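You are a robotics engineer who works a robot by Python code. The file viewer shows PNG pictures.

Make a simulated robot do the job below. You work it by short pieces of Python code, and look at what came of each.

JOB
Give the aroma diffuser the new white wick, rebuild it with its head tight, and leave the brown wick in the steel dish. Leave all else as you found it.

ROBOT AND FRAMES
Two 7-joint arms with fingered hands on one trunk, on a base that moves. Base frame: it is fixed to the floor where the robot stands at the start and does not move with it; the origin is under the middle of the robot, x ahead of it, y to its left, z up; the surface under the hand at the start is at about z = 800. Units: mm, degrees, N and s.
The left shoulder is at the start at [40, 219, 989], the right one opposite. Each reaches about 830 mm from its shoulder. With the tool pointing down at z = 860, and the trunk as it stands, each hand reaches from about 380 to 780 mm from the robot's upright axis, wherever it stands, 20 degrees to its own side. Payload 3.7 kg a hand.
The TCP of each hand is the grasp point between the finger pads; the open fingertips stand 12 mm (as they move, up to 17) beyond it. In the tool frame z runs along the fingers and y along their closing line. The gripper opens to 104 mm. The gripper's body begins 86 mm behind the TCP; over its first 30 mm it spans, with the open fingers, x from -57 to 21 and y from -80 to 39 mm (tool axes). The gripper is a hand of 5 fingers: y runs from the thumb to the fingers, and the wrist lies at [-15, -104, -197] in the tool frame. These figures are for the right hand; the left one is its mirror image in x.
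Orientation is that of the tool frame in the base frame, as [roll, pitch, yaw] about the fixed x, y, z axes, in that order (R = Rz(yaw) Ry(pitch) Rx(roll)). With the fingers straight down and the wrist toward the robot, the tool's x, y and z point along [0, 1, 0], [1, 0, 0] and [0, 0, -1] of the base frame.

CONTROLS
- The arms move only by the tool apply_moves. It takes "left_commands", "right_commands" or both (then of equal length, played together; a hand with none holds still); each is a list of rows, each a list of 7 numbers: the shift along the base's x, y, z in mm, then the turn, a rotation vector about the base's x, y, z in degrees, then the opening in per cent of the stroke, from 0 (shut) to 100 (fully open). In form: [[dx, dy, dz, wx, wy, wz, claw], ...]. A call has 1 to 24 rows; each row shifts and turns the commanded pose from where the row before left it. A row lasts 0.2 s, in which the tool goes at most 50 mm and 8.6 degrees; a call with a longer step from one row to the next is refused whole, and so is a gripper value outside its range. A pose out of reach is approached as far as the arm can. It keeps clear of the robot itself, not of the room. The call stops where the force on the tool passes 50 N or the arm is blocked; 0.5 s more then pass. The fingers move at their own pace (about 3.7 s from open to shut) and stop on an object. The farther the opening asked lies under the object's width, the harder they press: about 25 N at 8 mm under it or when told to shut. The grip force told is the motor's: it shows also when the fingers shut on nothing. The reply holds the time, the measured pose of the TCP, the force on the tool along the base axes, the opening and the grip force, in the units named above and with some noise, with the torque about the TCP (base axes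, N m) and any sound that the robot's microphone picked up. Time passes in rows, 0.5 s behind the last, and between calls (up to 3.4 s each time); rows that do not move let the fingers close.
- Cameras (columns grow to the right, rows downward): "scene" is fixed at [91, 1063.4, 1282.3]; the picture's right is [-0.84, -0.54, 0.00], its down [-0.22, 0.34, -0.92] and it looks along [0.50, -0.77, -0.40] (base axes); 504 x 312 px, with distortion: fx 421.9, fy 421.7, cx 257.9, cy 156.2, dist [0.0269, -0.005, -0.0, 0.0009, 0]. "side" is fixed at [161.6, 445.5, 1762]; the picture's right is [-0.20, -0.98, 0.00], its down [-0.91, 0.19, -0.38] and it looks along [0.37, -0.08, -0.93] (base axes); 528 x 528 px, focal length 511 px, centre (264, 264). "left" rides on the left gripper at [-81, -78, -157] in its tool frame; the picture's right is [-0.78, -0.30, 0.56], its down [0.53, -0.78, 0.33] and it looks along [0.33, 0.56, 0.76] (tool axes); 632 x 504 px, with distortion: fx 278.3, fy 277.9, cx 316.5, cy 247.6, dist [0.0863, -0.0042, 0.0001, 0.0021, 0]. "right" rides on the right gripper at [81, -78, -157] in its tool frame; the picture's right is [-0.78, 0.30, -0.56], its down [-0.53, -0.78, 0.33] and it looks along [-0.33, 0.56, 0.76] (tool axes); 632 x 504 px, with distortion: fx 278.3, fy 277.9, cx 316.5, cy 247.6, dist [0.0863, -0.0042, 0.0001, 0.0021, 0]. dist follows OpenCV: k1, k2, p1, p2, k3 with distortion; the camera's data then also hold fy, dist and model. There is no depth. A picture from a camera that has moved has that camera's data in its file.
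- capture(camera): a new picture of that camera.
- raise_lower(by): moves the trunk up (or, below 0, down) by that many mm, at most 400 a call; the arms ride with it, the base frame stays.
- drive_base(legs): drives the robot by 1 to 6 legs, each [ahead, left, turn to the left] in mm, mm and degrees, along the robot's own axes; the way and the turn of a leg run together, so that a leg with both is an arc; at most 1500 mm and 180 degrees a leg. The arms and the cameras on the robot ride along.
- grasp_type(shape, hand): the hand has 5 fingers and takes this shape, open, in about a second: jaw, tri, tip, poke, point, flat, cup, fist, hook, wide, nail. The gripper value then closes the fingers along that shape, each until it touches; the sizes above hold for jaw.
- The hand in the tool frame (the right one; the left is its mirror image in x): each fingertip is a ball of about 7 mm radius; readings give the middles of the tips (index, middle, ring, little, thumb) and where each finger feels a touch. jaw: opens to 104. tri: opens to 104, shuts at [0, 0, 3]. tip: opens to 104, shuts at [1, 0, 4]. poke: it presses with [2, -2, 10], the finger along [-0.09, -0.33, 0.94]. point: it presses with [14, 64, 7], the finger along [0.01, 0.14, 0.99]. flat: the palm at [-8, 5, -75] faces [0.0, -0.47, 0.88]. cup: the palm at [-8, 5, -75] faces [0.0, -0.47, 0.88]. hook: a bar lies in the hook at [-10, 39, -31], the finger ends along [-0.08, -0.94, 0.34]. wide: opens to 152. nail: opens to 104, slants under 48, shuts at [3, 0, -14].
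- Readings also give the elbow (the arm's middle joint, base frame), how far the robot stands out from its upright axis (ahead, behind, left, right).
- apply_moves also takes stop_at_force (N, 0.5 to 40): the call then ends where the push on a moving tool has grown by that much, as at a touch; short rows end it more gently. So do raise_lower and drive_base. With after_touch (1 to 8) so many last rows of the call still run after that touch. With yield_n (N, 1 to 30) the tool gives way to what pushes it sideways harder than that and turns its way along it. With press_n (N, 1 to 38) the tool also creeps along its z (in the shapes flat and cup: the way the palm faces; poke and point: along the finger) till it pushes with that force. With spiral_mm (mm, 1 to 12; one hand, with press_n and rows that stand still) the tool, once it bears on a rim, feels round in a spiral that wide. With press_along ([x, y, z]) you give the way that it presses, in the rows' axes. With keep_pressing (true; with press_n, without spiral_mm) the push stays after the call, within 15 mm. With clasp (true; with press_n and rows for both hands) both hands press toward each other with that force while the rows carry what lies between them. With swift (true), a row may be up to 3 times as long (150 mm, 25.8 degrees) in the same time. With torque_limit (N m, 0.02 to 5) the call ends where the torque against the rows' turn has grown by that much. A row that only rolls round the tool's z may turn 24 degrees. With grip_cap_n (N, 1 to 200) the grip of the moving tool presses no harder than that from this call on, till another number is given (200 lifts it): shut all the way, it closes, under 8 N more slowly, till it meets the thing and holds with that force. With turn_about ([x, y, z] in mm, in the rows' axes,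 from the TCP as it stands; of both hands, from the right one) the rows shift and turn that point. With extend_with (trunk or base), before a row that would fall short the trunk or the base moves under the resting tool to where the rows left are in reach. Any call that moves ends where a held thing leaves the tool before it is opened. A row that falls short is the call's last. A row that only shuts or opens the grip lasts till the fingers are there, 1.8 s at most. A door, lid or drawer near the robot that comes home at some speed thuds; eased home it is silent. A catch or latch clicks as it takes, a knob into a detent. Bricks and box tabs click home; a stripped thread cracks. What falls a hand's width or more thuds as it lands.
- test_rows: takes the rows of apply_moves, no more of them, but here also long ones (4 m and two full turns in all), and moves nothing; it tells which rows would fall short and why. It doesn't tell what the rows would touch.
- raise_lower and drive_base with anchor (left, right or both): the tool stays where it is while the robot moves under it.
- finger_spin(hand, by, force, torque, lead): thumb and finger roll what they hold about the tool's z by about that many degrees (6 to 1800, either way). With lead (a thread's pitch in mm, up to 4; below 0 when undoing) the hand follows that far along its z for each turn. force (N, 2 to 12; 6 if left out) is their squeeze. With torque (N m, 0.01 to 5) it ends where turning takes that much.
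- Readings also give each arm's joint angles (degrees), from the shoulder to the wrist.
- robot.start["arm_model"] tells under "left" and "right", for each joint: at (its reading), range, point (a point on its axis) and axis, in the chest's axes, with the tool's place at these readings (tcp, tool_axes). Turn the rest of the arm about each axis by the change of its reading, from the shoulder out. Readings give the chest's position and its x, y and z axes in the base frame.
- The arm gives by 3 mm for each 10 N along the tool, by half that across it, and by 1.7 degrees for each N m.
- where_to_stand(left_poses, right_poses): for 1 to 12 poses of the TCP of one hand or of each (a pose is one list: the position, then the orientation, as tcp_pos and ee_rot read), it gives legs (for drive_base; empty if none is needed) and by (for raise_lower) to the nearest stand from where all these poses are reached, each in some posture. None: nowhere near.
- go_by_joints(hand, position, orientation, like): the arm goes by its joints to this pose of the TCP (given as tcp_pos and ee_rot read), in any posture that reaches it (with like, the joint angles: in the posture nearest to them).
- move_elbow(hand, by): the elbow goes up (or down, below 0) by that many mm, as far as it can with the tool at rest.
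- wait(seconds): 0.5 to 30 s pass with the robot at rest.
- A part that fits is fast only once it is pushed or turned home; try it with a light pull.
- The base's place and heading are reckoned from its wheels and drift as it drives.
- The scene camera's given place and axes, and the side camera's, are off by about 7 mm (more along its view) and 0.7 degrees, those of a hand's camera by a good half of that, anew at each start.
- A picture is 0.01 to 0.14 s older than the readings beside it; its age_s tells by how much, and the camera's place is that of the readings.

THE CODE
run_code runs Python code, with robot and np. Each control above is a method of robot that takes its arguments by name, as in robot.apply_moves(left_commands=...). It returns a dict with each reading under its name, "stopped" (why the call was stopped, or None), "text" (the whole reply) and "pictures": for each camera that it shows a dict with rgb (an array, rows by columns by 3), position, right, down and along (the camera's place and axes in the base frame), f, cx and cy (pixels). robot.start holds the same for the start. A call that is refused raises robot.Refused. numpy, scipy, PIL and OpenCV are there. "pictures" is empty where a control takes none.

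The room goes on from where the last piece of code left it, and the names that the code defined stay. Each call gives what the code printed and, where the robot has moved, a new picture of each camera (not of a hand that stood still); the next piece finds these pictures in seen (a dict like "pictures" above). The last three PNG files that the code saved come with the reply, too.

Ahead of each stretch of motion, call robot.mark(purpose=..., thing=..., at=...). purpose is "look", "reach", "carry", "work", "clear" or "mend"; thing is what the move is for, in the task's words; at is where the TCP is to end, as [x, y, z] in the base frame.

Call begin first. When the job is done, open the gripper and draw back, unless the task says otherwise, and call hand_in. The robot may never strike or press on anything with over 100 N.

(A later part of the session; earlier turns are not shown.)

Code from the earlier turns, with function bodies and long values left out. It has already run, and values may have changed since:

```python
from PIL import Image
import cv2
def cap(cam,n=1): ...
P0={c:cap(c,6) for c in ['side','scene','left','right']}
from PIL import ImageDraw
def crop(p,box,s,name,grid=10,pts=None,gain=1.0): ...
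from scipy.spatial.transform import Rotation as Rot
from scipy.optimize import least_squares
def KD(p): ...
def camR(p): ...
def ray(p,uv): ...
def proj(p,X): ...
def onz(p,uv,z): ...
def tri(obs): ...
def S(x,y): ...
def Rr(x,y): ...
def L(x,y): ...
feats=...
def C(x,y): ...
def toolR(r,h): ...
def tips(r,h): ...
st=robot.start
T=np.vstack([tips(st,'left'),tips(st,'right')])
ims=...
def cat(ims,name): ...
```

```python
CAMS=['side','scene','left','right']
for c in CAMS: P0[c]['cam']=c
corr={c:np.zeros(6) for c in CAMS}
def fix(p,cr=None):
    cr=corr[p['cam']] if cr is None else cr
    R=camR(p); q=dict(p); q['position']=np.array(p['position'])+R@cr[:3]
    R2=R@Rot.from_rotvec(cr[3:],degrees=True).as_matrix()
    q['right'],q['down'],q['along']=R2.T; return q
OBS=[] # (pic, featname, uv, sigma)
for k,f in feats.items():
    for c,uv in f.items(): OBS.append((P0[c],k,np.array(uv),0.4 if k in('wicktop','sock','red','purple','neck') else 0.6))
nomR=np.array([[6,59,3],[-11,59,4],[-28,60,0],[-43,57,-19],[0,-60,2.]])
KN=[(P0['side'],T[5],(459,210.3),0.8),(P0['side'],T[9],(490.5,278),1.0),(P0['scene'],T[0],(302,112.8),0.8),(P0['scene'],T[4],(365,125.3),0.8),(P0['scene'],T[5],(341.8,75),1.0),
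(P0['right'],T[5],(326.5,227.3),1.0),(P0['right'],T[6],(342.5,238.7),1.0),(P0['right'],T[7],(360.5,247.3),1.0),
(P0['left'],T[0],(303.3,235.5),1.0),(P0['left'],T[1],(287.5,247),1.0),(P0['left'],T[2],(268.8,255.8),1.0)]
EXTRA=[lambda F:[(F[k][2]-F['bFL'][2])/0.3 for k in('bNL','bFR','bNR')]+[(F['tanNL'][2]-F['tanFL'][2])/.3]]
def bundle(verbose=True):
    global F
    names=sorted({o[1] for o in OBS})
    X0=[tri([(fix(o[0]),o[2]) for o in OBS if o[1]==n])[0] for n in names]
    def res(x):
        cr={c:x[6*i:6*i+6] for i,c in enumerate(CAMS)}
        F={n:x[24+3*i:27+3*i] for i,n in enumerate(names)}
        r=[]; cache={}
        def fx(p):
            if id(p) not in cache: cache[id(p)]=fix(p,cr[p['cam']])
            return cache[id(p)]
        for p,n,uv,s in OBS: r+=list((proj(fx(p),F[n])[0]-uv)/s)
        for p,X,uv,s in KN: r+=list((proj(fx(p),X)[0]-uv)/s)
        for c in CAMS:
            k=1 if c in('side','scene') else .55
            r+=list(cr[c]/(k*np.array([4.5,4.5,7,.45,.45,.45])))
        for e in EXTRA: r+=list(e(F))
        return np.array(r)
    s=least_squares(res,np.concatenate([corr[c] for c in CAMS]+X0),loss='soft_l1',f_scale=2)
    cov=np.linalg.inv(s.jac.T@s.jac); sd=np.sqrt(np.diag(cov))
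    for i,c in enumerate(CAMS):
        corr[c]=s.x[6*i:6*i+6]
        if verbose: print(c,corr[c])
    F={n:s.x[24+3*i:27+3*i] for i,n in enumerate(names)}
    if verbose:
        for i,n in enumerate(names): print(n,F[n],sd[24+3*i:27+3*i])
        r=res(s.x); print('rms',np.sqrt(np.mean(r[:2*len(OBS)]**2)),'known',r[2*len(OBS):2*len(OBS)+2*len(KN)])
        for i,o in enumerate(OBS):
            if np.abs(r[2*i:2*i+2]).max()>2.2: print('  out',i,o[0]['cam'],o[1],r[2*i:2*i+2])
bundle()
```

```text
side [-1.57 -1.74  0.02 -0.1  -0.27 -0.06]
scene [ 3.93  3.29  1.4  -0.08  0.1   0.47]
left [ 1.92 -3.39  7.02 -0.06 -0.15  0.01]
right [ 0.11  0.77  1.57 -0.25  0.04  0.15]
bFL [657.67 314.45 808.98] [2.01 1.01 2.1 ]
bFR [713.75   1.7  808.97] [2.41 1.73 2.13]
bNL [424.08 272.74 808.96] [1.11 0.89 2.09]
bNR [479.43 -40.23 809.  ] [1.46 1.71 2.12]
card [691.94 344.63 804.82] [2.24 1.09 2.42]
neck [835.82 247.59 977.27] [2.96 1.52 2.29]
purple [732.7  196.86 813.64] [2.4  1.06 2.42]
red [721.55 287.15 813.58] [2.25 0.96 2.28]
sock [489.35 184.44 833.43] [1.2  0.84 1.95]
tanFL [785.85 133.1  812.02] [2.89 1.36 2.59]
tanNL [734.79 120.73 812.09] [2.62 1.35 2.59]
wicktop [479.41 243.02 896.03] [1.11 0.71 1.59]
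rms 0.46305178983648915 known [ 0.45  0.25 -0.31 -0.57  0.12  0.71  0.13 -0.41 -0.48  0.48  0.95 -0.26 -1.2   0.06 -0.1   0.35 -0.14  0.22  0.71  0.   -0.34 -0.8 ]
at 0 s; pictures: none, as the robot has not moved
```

```python
def circ(c,r,z,n=60):
    a=np.linspace(0,2*np.pi,n,endpoint=False); return np.c_[c[0]+r*np.cos(a),c[1]+r*np.sin(a),np.full(n,z)]
def fitcirc(obs,x0,fixed={}):
    # obs list of (pic,uv); x=(cx,cy,z,r)
    idx=[i for i in range(4) if i not in fixed]
    fo=[(fix(p),uv) for p,uv in obs]
    def full(y):
        x=np.array(x0,float); x[idx]=y
        for i,v in fixed.items(): x[i]=v
        return x
    def res(y):
        x=full(y); out=[]
        for p,uv in fo:
            q=proj(p,circ(x[:2],x[3],x[2],360)).astype(np.float32)
            out.append(cv2.pointPolygonTest(q*10,(float(uv[0]*10),float(uv[1]*10)),True)/10)
        return out
    s=least_squares(res,np.array(x0,float)[idx],diff_step=2e-4)
    return full(s.x),np.round(s.fun,1)
seam=[(P0['side'],S(*u)) for u in [(110,349),(150,384),(225,401),(290,385),(335,350)]]+[(P0['right'],Rr(*u)) for u in [(815,165),(870,240),(940,295),(1020,318)]]+[(P0['left'],L(*u)) for u in [(130,284),(200,263),(270,203),(315,135)]]+[(P0['scene'],C(*u)) for u in [(200,367),(250,359),(290,342)]]
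print('seam',fitcirc(seam,[836,248,875,53]))
bot=[(P0['side'],S(*u)) for u in [(130,456),(215,486),(290,464)]]+[(P0['right'],Rr(*u)) for u in [(790,335),(860,405),(950,433)]]+[(P0['left'],L(*u)) for u in [(205,391),(290,351),(345,287)]]+[(P0['scene'],C(*u)) for u in [(262,487),(290,476)]]
print('bot',fitcirc(bot,[836,248,808,53]))
dish=[(P0['side'],S(*u)) for u in [(713,850),(860,718),(1030,875),(885,1003),(760,755),(985,775)]]+[(P0['right'],Rr(*u)) for u in [(865,1015),(1000,880),(1181,1070),(1040,1206),(915,1145)]]+[(P0['left'],L(*u)) for u in [(1030,195),(1160,5),(1075,85)]]+[(P0['scene'],C(*u)) for u in [(822,383),(955,336),(1098,398),(960,445)]]
print('dish',fitcirc(dish,[530,50,835,60]))
Q={c:fix(P0[c]) for c in CAMS}
D=F['neck']
pts=np.vstack([circ(D,15.5,977),circ(D,15.5,953),circ(F['wicktop'],7,896,20),circ(F['sock'],12,833.4,30),circ(F['sock'],7.5,833.4,30),circ(F['wicktop'],12,833.4,30)])
crop(Q['side'],(250,60,400,300),5,'a.png',20,proj(Q['side'],pts))
crop(Q['scene'],(160,80,340,200),7,'b.png',20,proj(Q['scene'],pts))
crop(Q['right'],(60,150,190,270),7,'c.png',20,proj(Q['right'],pts))
# card corners, wall
for n,o in dict(cardTR=[(Q['side'],(239.5,56)),(Q['scene'],(152.6,70.5))],cardTL=[(Q['side'],(0.7,110)),(Q['left'],(95,176))],cardBL=[(Q['side'],(67.8,250.5)),(Q['scene'],(68.3,283.5))]).items(): print(n,tri(o))
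print('card back',onz(Q['right'],Rr(706,73),804))
print('table back',onz(Q['side'],(250,87),804),onz(Q['side'],(330,60),804),'front',onz(Q['side'],(345,319),804),onz(Q['side'],(475,264),804))
```

```text
seam (array([838.51, 247.32, 870.91,  57.51]), array([-0.2, -0.6, -0.3,  0.2,  0.4,  0.4,  0.2, -0.2, -0.2,  0.5, -0.2, -0. , -0. ,  0.3, -0.1, -0.2]))
bot (array([840.58, 246.7 , 803.42,  56.99]), array([ 0.1,  0. ,  0.6, -0.9, -1.5, -0.5,  0.3,  0.4,  1. ,  0.9,  0.3]))
dish (array([539.18,  46.57, 834.71,  63.51]), array([ 0.2, -0.3,  0.1,  0.3,  0.9,  0.1,  0. ,  0.2,  0.3, -0.1,  0.1, -0.2,  0. , -0.6,  0.3, -0.5, -0.5, -0.7]))
cardTR (array([ 838.71,  356.14, 1065.45]), [array([0.1, 0.1]), array([-0.1, -0.1])])
cardTL (array([ 804.03,  771.66, 1065.77]), [array([-0.3,  0.4]), array([ 0.1, -0.5])])
cardBL (array([656.46, 761.12, 805.54]), [array([-0.3, -0.3]), array([0.5, 0.2])])
card back [881.42 359.54 804.  ]
table back [994.35 315.29 804.  ] [1035.64  110.44  804.  ] front [401.82 241.85 804.  ] [460.47 -45.15 804.  ]
at 0 s; pictures: a.png, b.png, c.png
```

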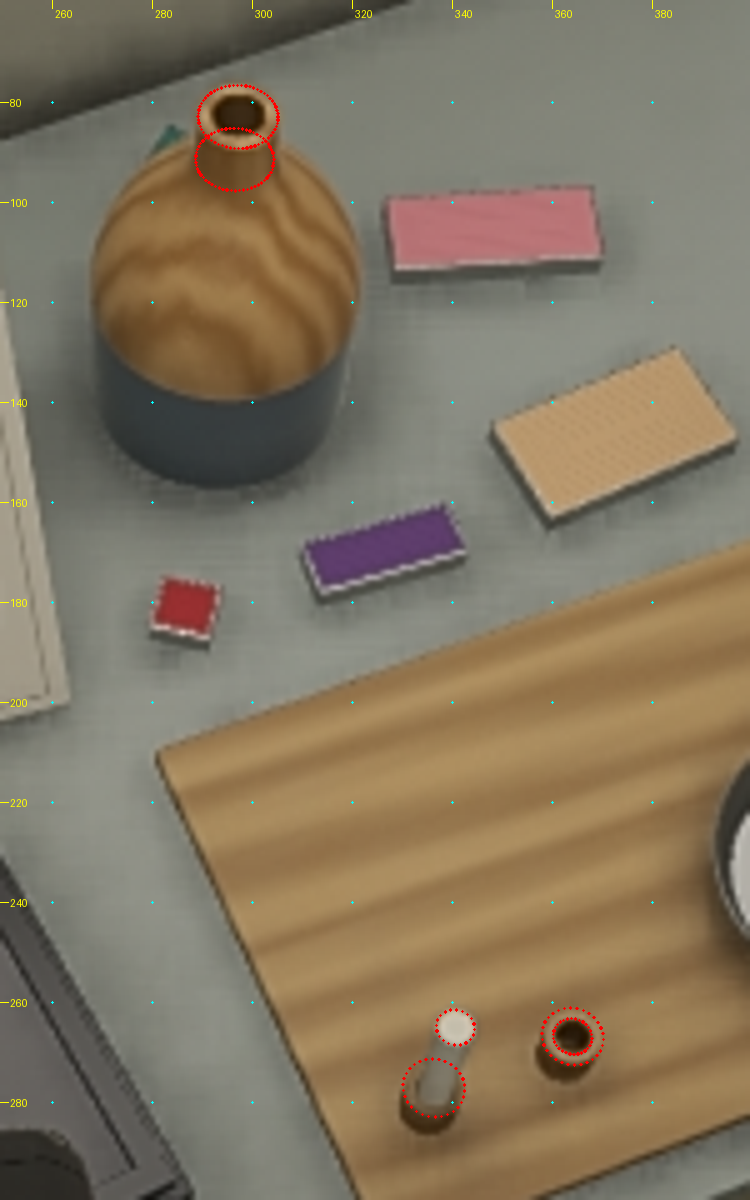

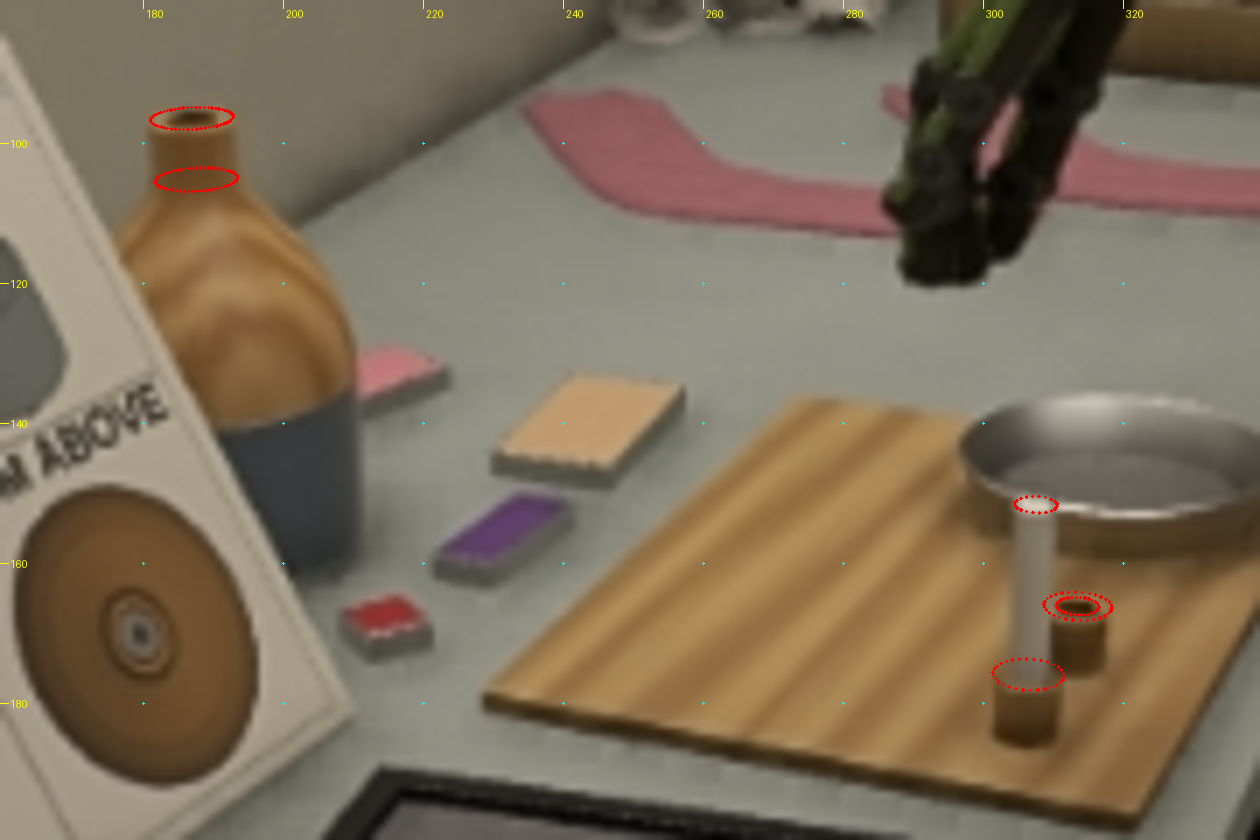

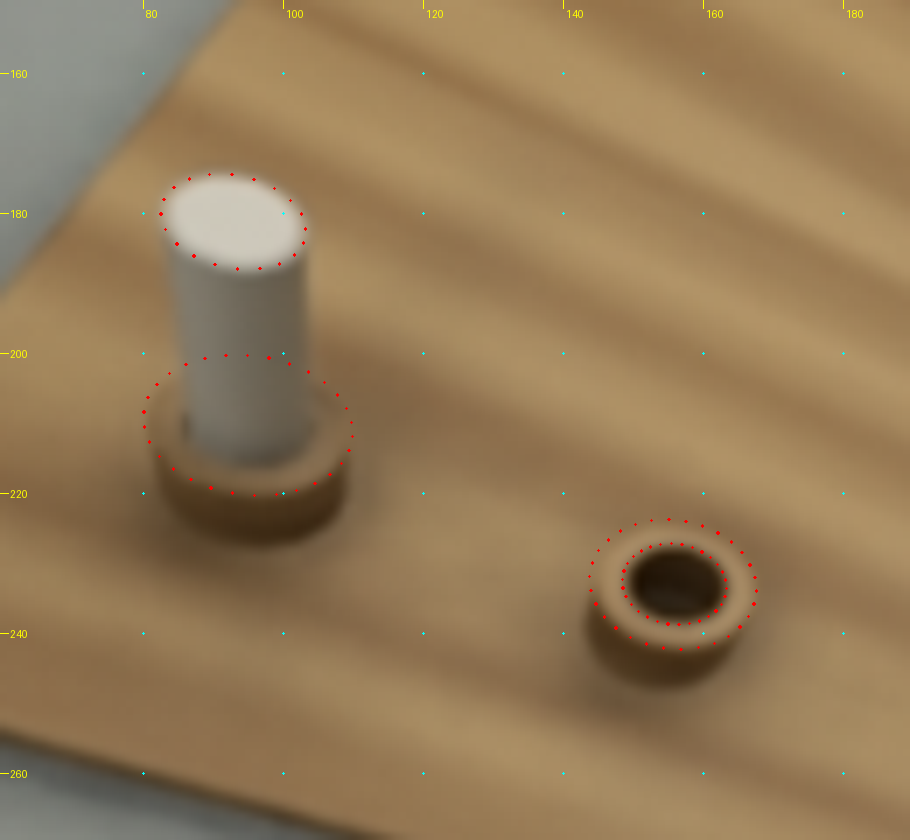

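```python
crop(Q['side'],(300,340,528,528),4,'a.png',20,gain=1.6)
crop(Q['scene'],(250,60,504,312),4,'b.png',20,gain=1.8)
crop(Q['right'],(0,260,632,504),2,'c.png',40,gain=1.6)
print('leg foot scene',onz(Q['scene'],(366,212),0))
print('left leg side',onz(Q['side'],(160,435),0),onz(Q['left'],(402,399),0),tri([(Q['side'],(160,435)),(Q['left'],(402,399))]))
print('right cam foot',onz(Q['right'],(385,384),0))
for z in (200,300): print('base',z,onz(Q['side'],(420,404),z),onz(Q['side'],(338,490),z),onz(Q['right'],(105,421),z),onz(Q['right'],(180,475),z))
AM=robot.start['arm_model']
def fk(h,q):
    m=AM[h]; R=np.eye(3); t=np.zeros(3); pts=[]
    for i in range(7):
        p=np.array(m['point'][i]);a=np.array(m['axis'][i]); pts.append(R@p+t)
        Ri=Rot.from_rotvec(a/np.linalg.norm(a)*np.radians(q[i]-m['at'][i])).as_matrix()
        t=t+R@(p-Ri@p); R=R@Ri
    return R@np.array(m['tcp'])+t, R@np.array(m['tool_axes']).T, np.array(pts)
def down(yaw): # yaw = heading of tool y
    c,s=np.cos(np.radians(yaw)),np.sin(np.radians(yaw))
    return np.array([[-s,c,0],[c,s,0],[0,0,-1.]]).T
def eul(R): return list(Rot.from_matrix(R).as_euler('xyz',degrees=True))
def side_grip(az,tilt):
    a,t=np.radians(az),np.radians(tilt)
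    z=np.array([np.cos(a)*np.cos(t),np.sin(a)*np.cos(t),-np.sin(t)]); y=np.array([np.sin(a),-np.cos(a),0]); return np.array([np.cross(y,z),y,z]).T
def pose(p,R): return [float(v) for v in p]+[float(v) for v in eul(R)]
lp=[pose([838,247,965],down(-20)),pose([838,247,1040],down(-20)),pose([838,247,890],down(-20)),pose([479,243,885],down(-50)),pose([539,47,880],down(-50)),pose([610,220,905],down(-20))]
rp=[pose([838,250,855],side_grip(90,25))]
print(robot.where_to_stand(left_poses=lp,right_poses=rp)['text'])
print(robot.where_to_stand(left_poses=lp)['text'])
```

```text
leg foot scene [  709.19 -1046.99     0.  ]
left leg side [342.32 765.77   0.  ] [342.77 768.03   0.  ] (array([341.68, 763.87,  11.3 ]), [array([-0.1, -0.1]), array([0.1, 0.1])])
right cam foot [  719.91 -1041.7      0.  ]
base 200 [254.89 -37.84 200.  ] [ 77.09 259.49 200.  ] [258.67  72.28 200.  ] [ 198.67 -161.54  200.  ]
base 300 [249.04  -6.83 300.  ] [ 82.62 271.47 300.  ] [267.07  79.1  300.  ] [ 213.08 -131.29  300.  ]
legs: [[300.0, 0.0, 0.0]]
by: -100.0
legs: [[300.0, -75.0, 0.0], [0.0, 0.0, 15.0]]
by: 200.0
at 0 s; pictures: scene, side, a.png, b.png, c.png
```

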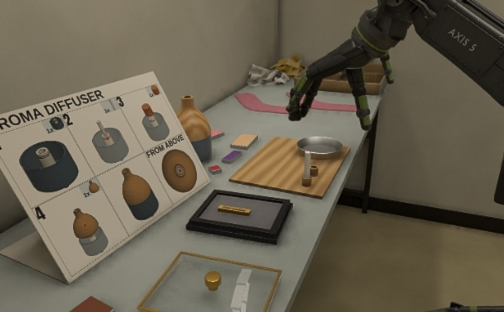

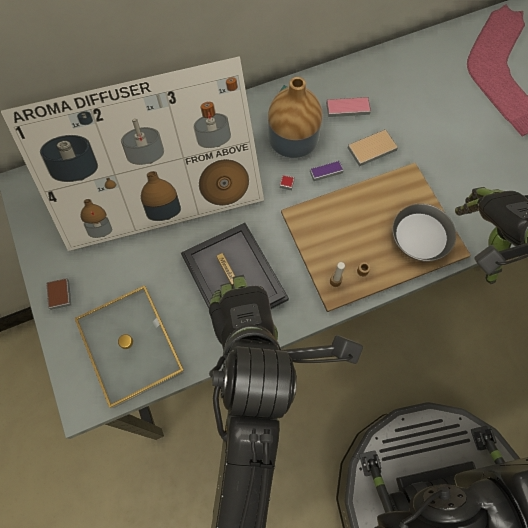

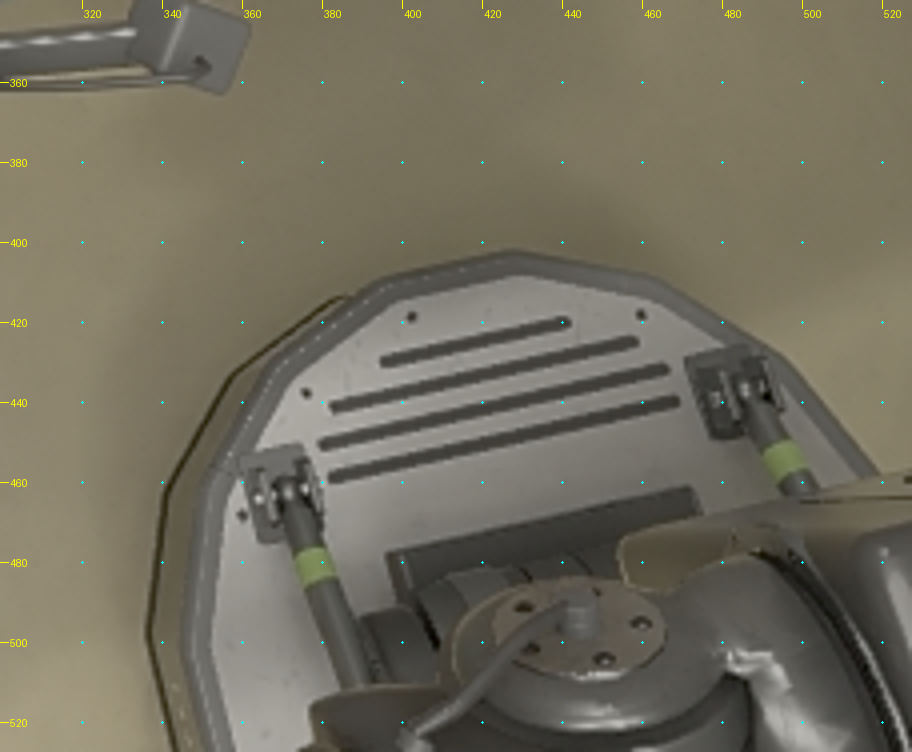

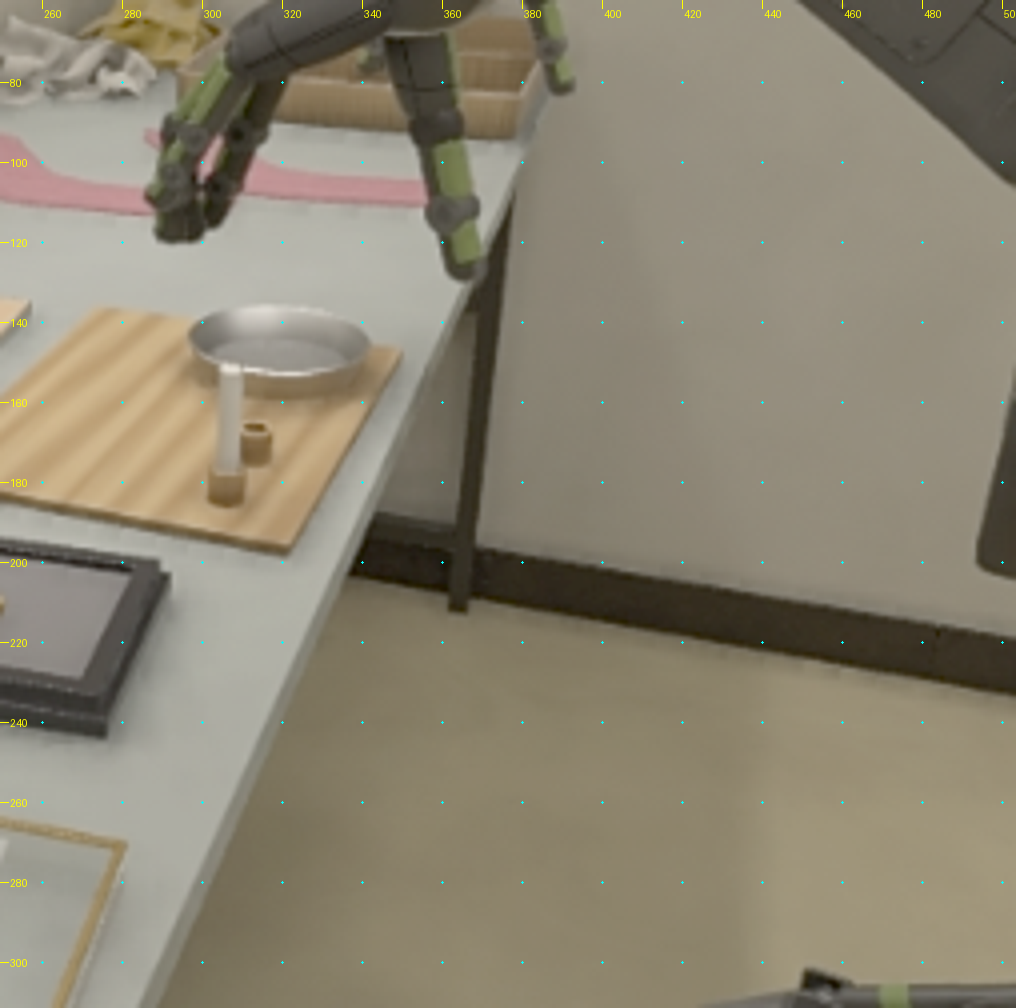

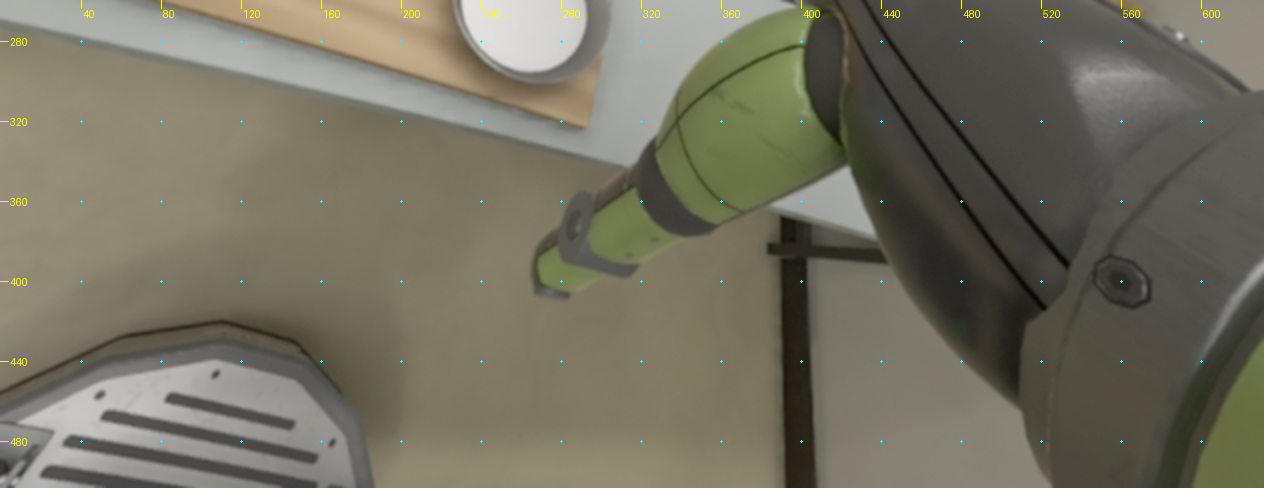

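```python
def Rz(a): return Rot.from_euler('z',a,degrees=True).as_matrix()
def ik(h,p,R,base,q0,w=0.02):
    Rb=Rz(base[2]); pc=Rb.T@(np.array(p,float)-np.array([base[0],base[1],base[3]])); Rc=Rb.T@R
    rng=np.array(AM[h]['range']); q0=np.clip(q0,rng[:,0]+3.1,rng[:,1]-3.1)
    def res(q):
        t,Rr_,pts=fk(h,q)
        return np.r_[t-pc,300*Rot.from_matrix(Rr_@Rc.T).as_rotvec(),w*(q-q0)]
    s=least_squares(res,q0,bounds=(rng[:,0]+3,rng[:,1]-3),max_nfev=40)
    t,_,pts=fk(h,s.x)
    return s.x,np.linalg.norm(s.fun[:6]),pts@Rb.T+np.array([base[0],base[1],base[3]])
for n,uv in dict(pink=[S(388,200),S(592,186),S(603,258),S(394,270)],tan=[S(494,424),S(677,347),S(738,438),S(553,516)],purple=[S(303,545),S(446,503),S(468,551),S(322,594)],green=[S(172,125),S(148,158)]).items(): print(n,[onz(Q['side'],u,812.5)[:2] for u in uv])
LP=[([838,247,965],-15),([838,247,1040],-15),([610,230,905],-25),([838,247,890],0),([539,47,880],-50),([479,243,1000],-50),([479,243,885],-50)]
for base in [(250,0,0,989),(250,-30,10,989),(240,-50,10,989),(250,-80,15,989),(230,0,0,989)]:
    print(base); q=np.array(st['left_joint angles'])
    for p,y in LP:
        q,e,pts=ik('left',p,down(y),base,q); print('  L',p,q.round(),round(e,1),pts[3].round())
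    q,e,pts=ik('right',[838,247,858],side_grip(95,25),base,np.array(st['right_joint angles'])); print('  R',q.round(),round(e,1),pts[3].round())
```

```text
pink [array([915.27, 149.  ]), array([903.96,  54.65]), array([863.45,  60.97]), array([876.25, 156.03])]
tan [array([786.01, 133.21]), array([809.33,  42.  ]), array([757.07,  29.56]), array([734.47, 120.48])]
purple [array([742.1 , 230.72]), array([750.36, 164.49]), array([724.7 , 161.35]), array([716.46, 228.44])]
green [array([978.1 , 237.32]), array([961.47, 252.39])]
(250, 0, 0, 989)
  L [838, 247, 965] [-39. 144.  38.  82. 124. -46.  12.] 0.0 [ 468.  393. 1186.]
  L [838, 247, 1040] [-40. 144.  50.  71. 122. -61.  10.] 0.0 [ 471.  391. 1185.]
  L [610, 230, 905] [-18. 107.  39. 136.  96. -60.  35.] 0.0 [ 337.  516. 1087.]
  L [838, 247, 890] [-48. 140.  44.  91.  95. -47.  48.] 0.0 [ 487.  408. 1150.]
  L [539, 47, 880] [-43. 139.  67. 141.  91. -45.  54.] 12.3 [ 467.  410. 1169.]
  L [479, 243, 1000] [-26.  92.  83. 135. 131. -88.  11.] 0.0 [ 306.  533. 1018.]
  L [479, 243, 885] [-63.  80.  95. 141. 119. -77.  -5.] 36.1 [256. 533. 975.]
  R [  73.   -1.  -74.   64. -125.   27.  -92.] 0.0 [ 594. -194.  902.]
(250, -30, 10, 989)
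  L [838, 247, 965] [-63. 144.  76.  73. 103. -61.  12.] 11.9 [ 459.  400. 1108.]
  L [838, 247, 1040] [-63. 144.  89.  69.  99. -71.  10.] 28.8 [ 458.  400. 1112.]
  L [610, 230, 905] [-63. 111.  84. 127.  93. -65.  27.] 0.0 [ 321.  495. 1050.]
  L [838, 247, 890] [-63. 144.  65.  82.  90. -53.  39.] 11.9 [ 460.  402. 1104.]
  L [539, 47, 880] [-55. 139.  76. 139.  90. -48.  43.] 0.0 [ 422.  418. 1132.]
  L [479, 243, 1000] [-43.  99.  90. 128. 130. -83.  -2.] 0.0 [ 244.  504. 1041.]
  L [479, 243, 885] [-54.  88.  80. 141. 115. -70.  -8.] 0.9 [204. 505. 992.]
  R [  69.    7.  -69.   71. -139.   32.  -81.] 0.0 [ 626. -209.  885.]
(240, -50, 10, 989)
  L [838, 247, 965] [-63. 144.  74.  69. 106. -60.   7.] 14.1 [ 449.  381. 1107.]
  L [838, 247, 1040] [-63. 144.  87.  65. 101. -71.   7.] 30.8 [ 448.  380. 1111.]
  L [610, 230, 905] [-63. 110.  83. 124.  95. -65.  22.] 0.0 [ 304.  477. 1047.]
  L [838, 247, 890] [-63. 144.  63.  79.  93. -51.  34.] 12.5 [ 450.  382. 1104.]
  L [539, 47, 880] [-54. 135.  73. 137.  93. -47.  36.] 0.0 [ 396.  413. 1126.]
  L [479, 243, 1000] [-42.  98.  86. 125. 129. -84.  -7.] 0.0 [ 230.  485. 1037.]
  L [479, 243, 885] [-52.  87.  76. 137. 115. -72. -13.] 0.0 [190. 484. 988.]
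  R [  72.    3.  -71.   64. -136.   30.  -83.] 0.0 [ 616. -206.  896.]
(250, -80, 15, 989)
  L [838, 247, 965] [-63. 144.  74.  70. 108. -57.   3.] 33.3 [ 421.  367. 1107.]
  L [838, 247, 1040] [-63. 144.  86.  67. 104. -67.   3.] 48.6 [ 420.  366. 1111.]
  L [610, 230, 905] [-63. 113.  81. 119.  99. -63.  14.] 0.0 [ 281.  448. 1052.]
  L [838, 247, 890] [-63. 144.  63.  80.  95. -48.  30.] 31.0 [ 421.  369. 1104.]
  L [539, 47, 880] [-54. 133.  72. 136.  98. -45.  26.] 0.0 [ 360.  399. 1122.]
  L [479, 243, 1000] [-43. 100.  84. 120. 130. -84. -15.] 0.0 [ 203.  452. 1044.]
  L [479, 243, 885] [-53.  90.  75. 132. 118. -71. -22.] 0.0 [168. 451. 998.]
  R [  70.    5.  -69.   67. -144.   33.  -76.] 0.0 [ 639. -215.  889.]
(230, 0, 0, 989)
  L [838, 247, 965] [-45. 144.  44.  76. 121. -50.  11.] 0.0 [ 466.  392. 1168.]
  L [838, 247, 1040] [-49. 144.  63.  65. 114. -67.  10.] 0.0 [ 476.  389. 1160.]
  L [610, 230, 905] [-41. 106.  62. 132.  92. -65.  34.] 0.0 [ 344.  518. 1061.]
  L [838, 247, 890] [-60. 137.  61.  85.  87. -56.  45.] 0.0 [ 486.  419. 1105.]
  L [539, 47, 880] [-52. 136.  73. 141.  86. -51.  53.] 0.0 [ 463.  424. 1135.]
  L [479, 243, 1000] [-36.  94.  90. 133. 128. -87.   9.] 0.0 [ 295.  532. 1024.]
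  L [479, 243, 885] [-63.  82.  92. 141. 116. -74.  -3.] 24.2 [249. 534. 981.]
  R [  76.   -3.  -76.   56. -115.   24. -101.] 0.0 [ 576. -183.  915.]
at 0 s; pictures: none, as the robot has not moved
```

```python
LP=[([838,247,1040],-15),([838,247,965],-15),([615,230,905],-35),([838,247,890],-10),([539,47,880],-60),([479,243,1000],-75),([479,243,885],-75),([838,247,990],-15)]
for base in [(250,-20,0,989),(250,-30,5,989),(260,-20,10,989),(240,0,0,989)]:
    print(base); q=np.array([110,35,-100,80,90,-70,20.])
    for p,y in LP:
        q,e,pts=ik('left',p,down(y),base,q); print('  L',p,q.round(),round(e,1),pts[3].round())
    q,e,pts=ik('right',[838,247,858],side_grip(90,25),base,np.array([100,10,-90,64,-100,30,-100.])); print('  R',q.round(),round(e,1),pts[3].round())
```

```text
(250, -20, 0, 989)
  L [838, 247, 1040] [120.  44. -93.  70.  97. -78.  13.] 0.0 [ 500.  401. 1113.]
  L [838, 247, 965] [114.  49. -96.  81.  93. -70.  18.] 0.0 [ 493.  423. 1081.]
  L [615, 230, 905] [117.  82. -93. 131.  99. -70.  16.] 0.0 [ 347.  508. 1019.]
  L [838, 247, 890] [108.  52. -99.  88.  84. -63.  29.] 0.0 [ 491.  435. 1054.]
  L [539, 47, 880] [119.  52. -97. 141.  95. -55.  34.] 7.3 [ 476.  434. 1090.]
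  L [479, 243, 1000] [132.  88. -82. 126. 140. -92. -19.] 0.0 [ 310.  513. 1012.]
  L [479, 243, 885] [123. 102. -95. 139. 127. -81. -31.] 0.0 [253. 512. 965.]
  L [838, 247, 990] [ 122.   47. -104.   78.   99.  -68.   16.] 0.0 [ 488.  415. 1109.]
  R [  75.   -5.  -79.   63. -140.   28.  -72.] 0.0 [ 595. -196.  913.]
(250, -30, 5, 989)
  L [838, 247, 1040] [118.  36. -92.  63.  99. -77.   9.] 0.0 [ 490.  382. 1117.]
  L [838, 247, 965] [112.  42. -94.  74.  95. -69.  14.] 0.0 [ 484.  406. 1084.]
  L [615, 230, 905] [114.  76. -92. 126.  99. -67.  13.] 0.0 [ 333.  499. 1030.]
  L [838, 247, 890] [107.  45. -98.  82.  86. -61.  25.] 0.0 [ 481.  419. 1057.]
  L [539, 47, 880] [110.  50. -89. 140.  93. -57.  30.] 0.0 [ 457.  435. 1068.]
  L [479, 243, 1000] [120.  83. -74. 123. 139. -91. -24.] 0.0 [ 289.  505. 1024.]
  L [479, 243, 885] [110.  95. -86. 136. 128. -77. -36.] 0.0 [237. 506. 990.]
  L [838, 247, 990] [117.  40. -98.  71.  99. -69.  12.] 0.0 [ 482.  398. 1103.]
  R [  74.    1.  -76.   68. -146.   32.  -68.] 0.0 [ 612. -204.  904.]
(260, -20, 10, 989)
  L [838, 247, 1040] [117.  29. -91.  61. 100. -76.   9.] 0.0 [ 488.  381. 1121.]
  L [838, 247, 965] [111.  35. -93.  72.  96. -68.  14.] 0.0 [ 483.  407. 1088.]
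  L [615, 230, 905] [112.  68. -91. 126.  99. -65.  15.] 0.0 [ 335.  505. 1042.]
  L [838, 247, 890] [106.  38. -97.  80.  87. -60.  26.] 0.0 [ 481.  419. 1061.]
  L [539, 47, 880] [110.  42. -89. 137.  93. -56.  31.] 0.0 [ 458.  435. 1076.]
  L [479, 243, 1000] [116.  77. -71. 123. 139. -88. -24.] 0.0 [ 286.  514. 1036.]
  L [479, 243, 885] [104.  87. -82. 136. 127. -74. -34.] 0.0 [ 241.  518. 1002.]
  L [838, 247, 990] [115.  33. -95.  69.  99. -69.  12.] 0.0 [ 482.  399. 1105.]
  R [  71.   10.  -73.   79. -151.   37.  -64.] 0.0 [ 639. -213.  889.]
(240, 0, 0, 989)
  L [838, 247, 1040] [120.  40. -93.  68.  97. -77.  14.] 0.0 [ 501.  407. 1117.]
  L [838, 247, 965] [114.  46. -96.  79.  92. -69.  20.] 0.0 [ 496.  430. 1085.]
  L [615, 230, 905] [117.  78. -93. 130.  97. -68.  21.] 0.0 [ 358.  522. 1029.]
  L [838, 247, 890] [108.  49. -99.  86.  84. -62.  31.] 0.0 [ 494.  441. 1058.]
  L [539, 47, 880] [113.  48. -91. 140.  90. -58.  38.] 0.0 [ 490.  438. 1078.]
  L [479, 243, 1000] [124.  85. -75. 127. 139. -89. -17.] 0.0 [ 318.  531. 1023.]
  L [479, 243, 885] [114.  97. -88. 140. 126. -76. -28.] 0.0 [262. 534. 984.]
  L [838, 247, 990] [118.  44. -99.  76.  96. -70.  18.] 0.0 [ 494.  423. 1103.]
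  R [  76.   -2.  -79.   64. -137.   27.  -74.] 0.0 [ 587. -192.  915.]
at 0 s; pictures: none, as the robot has not moved
```

```python
robot.mark(purpose='reach',thing='aroma diffuser',at=[527,459,1052])
r=robot.drive_base(legs=[[252,-40,10]])
print(r['text'])
```

```text
clock: 2.3
left_tcp_pos: [522.5, 460.3, 1050.1]
left_ee_rot: [-179.9, 0.0, 99.7]
left_force: [1.0, 0.4, 0.5]
left_moment: [0.02, 0.03, -0.03]
left_width: 103.7
left_finger_force: 0.1
left_shape: jaw
left_fingertips: [[-6.0, 57.8, 2.8], [10.4, 58.4, 4.0], [27.7, 60.2, -0.2], [42.7, 57.4, -19.1], [-0.1, -58.9, 1.5]]
left_joint angles: [27.4, 112.0, 8.5, 106.4, 110.4, -82.4, 18.5]
left_elbow: [161.4, 486.2, 1107.8]
right_tcp_pos: [654.2, 112.0, 1042.2]
right_ee_rot: [-179.9, 0.1, 99.7]
right_force: [0.0, 0.2, 0.9]
right_moment: [0.03, 0.03, 0.01]
right_width: 103.7
right_finger_force: 0.1
right_shape: jaw
right_fingertips: [[5.5, 58.6, 2.6], [-10.5, 58.4, 4.1], [-28.1, 59.4, 0.3], [-43.1, 56.3, -19.2], [-0.5, -59.5, 1.4]]
right_joint angles: [122.8, 7.1, -78.7, 90.8, -94.1, 100.8, -97.1]
right_elbow: [585.5, -204.2, 1164.8]
trunk travel left (down, up): [-226.0, 245.0]
robot x, y, heading: [248.5, -23.4, 9.5]
stands out: [498.0, 428.0, 586.0, 296.0]
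chest position: [248.6, -17.6, 989.0]
chest axes: [[0.9857, 0.1687, -0.0009], [-0.1687, 0.9857, -0.002], [0.0005, 0.0021, 1.0]]
at 2 s; pictures: scene, right, left, side
```

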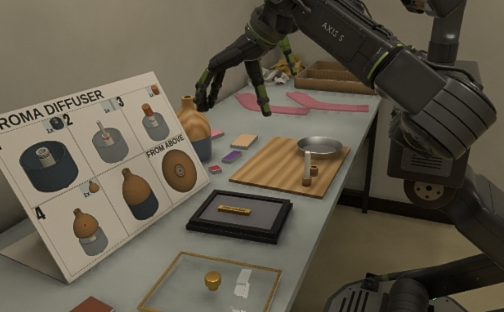

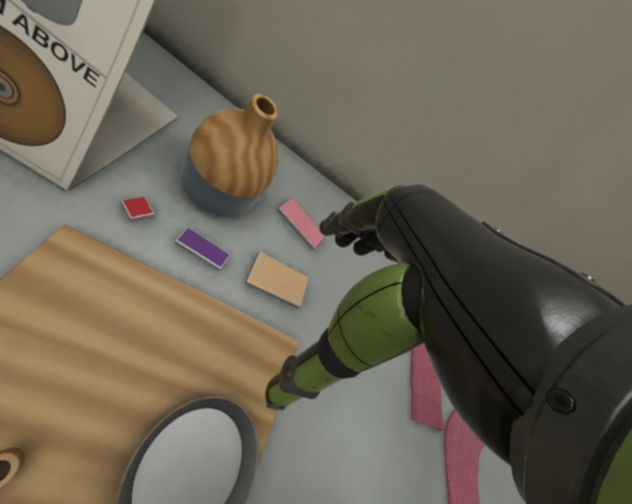

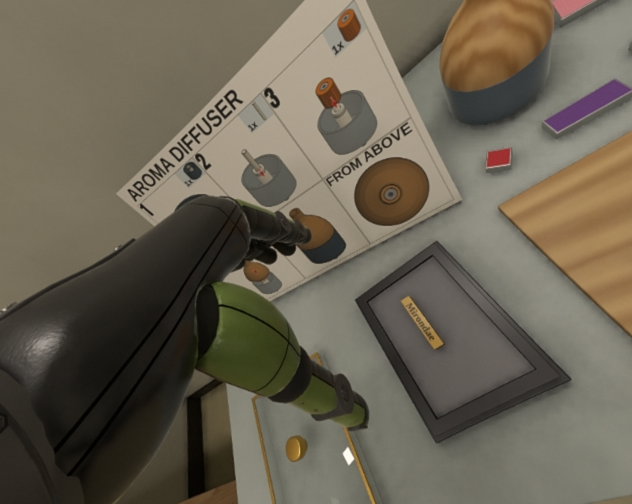

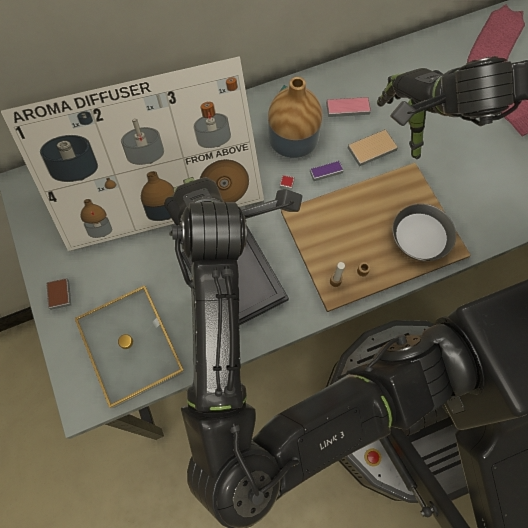

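```python
last=r
def cap(cam,n=4):
    ps=[robot.capture(camera=cam)['pictures'][cam] for i in range(n)]
    p=dict(ps[-1]); p['rgb']=np.clip(np.mean([q['rgb'].astype(float) for q in ps],0)+.5,0,255).astype(np.uint8)
    for k in ['position','right','down','along']:
        p[k]=np.mean([q[k] for q in ps],0)
    p['cam']=cam
    return p
P1={c:cap(c) for c in CAMS}
print(robot.capture(camera='left').keys())
FP=np.array(list(F.values()))
crop(P1['right'],(40,80,340,360),4,'a.png',20,proj(fix(P1['right']),FP))
crop(P1['left'],(420,0,632,230),4,'b.png',20,proj(fix(P1['left']),FP))
T1=np.vstack([tips(r,'left'),tips(r,'right')])
cat([crop(P1['side'],(365,80,445,170),7,'c.png',10,proj(Q['side'],T1),1.5),crop(P1['scene'],(185,50,300,125),7,'c.png',10,proj(Q['scene'],T1),1.5)],'c.png')
```

```text
dict_keys(['stopped', 'text', 'taken', 'pictures'])
at 2 s; pictures: a.png, b.png, c.png
```

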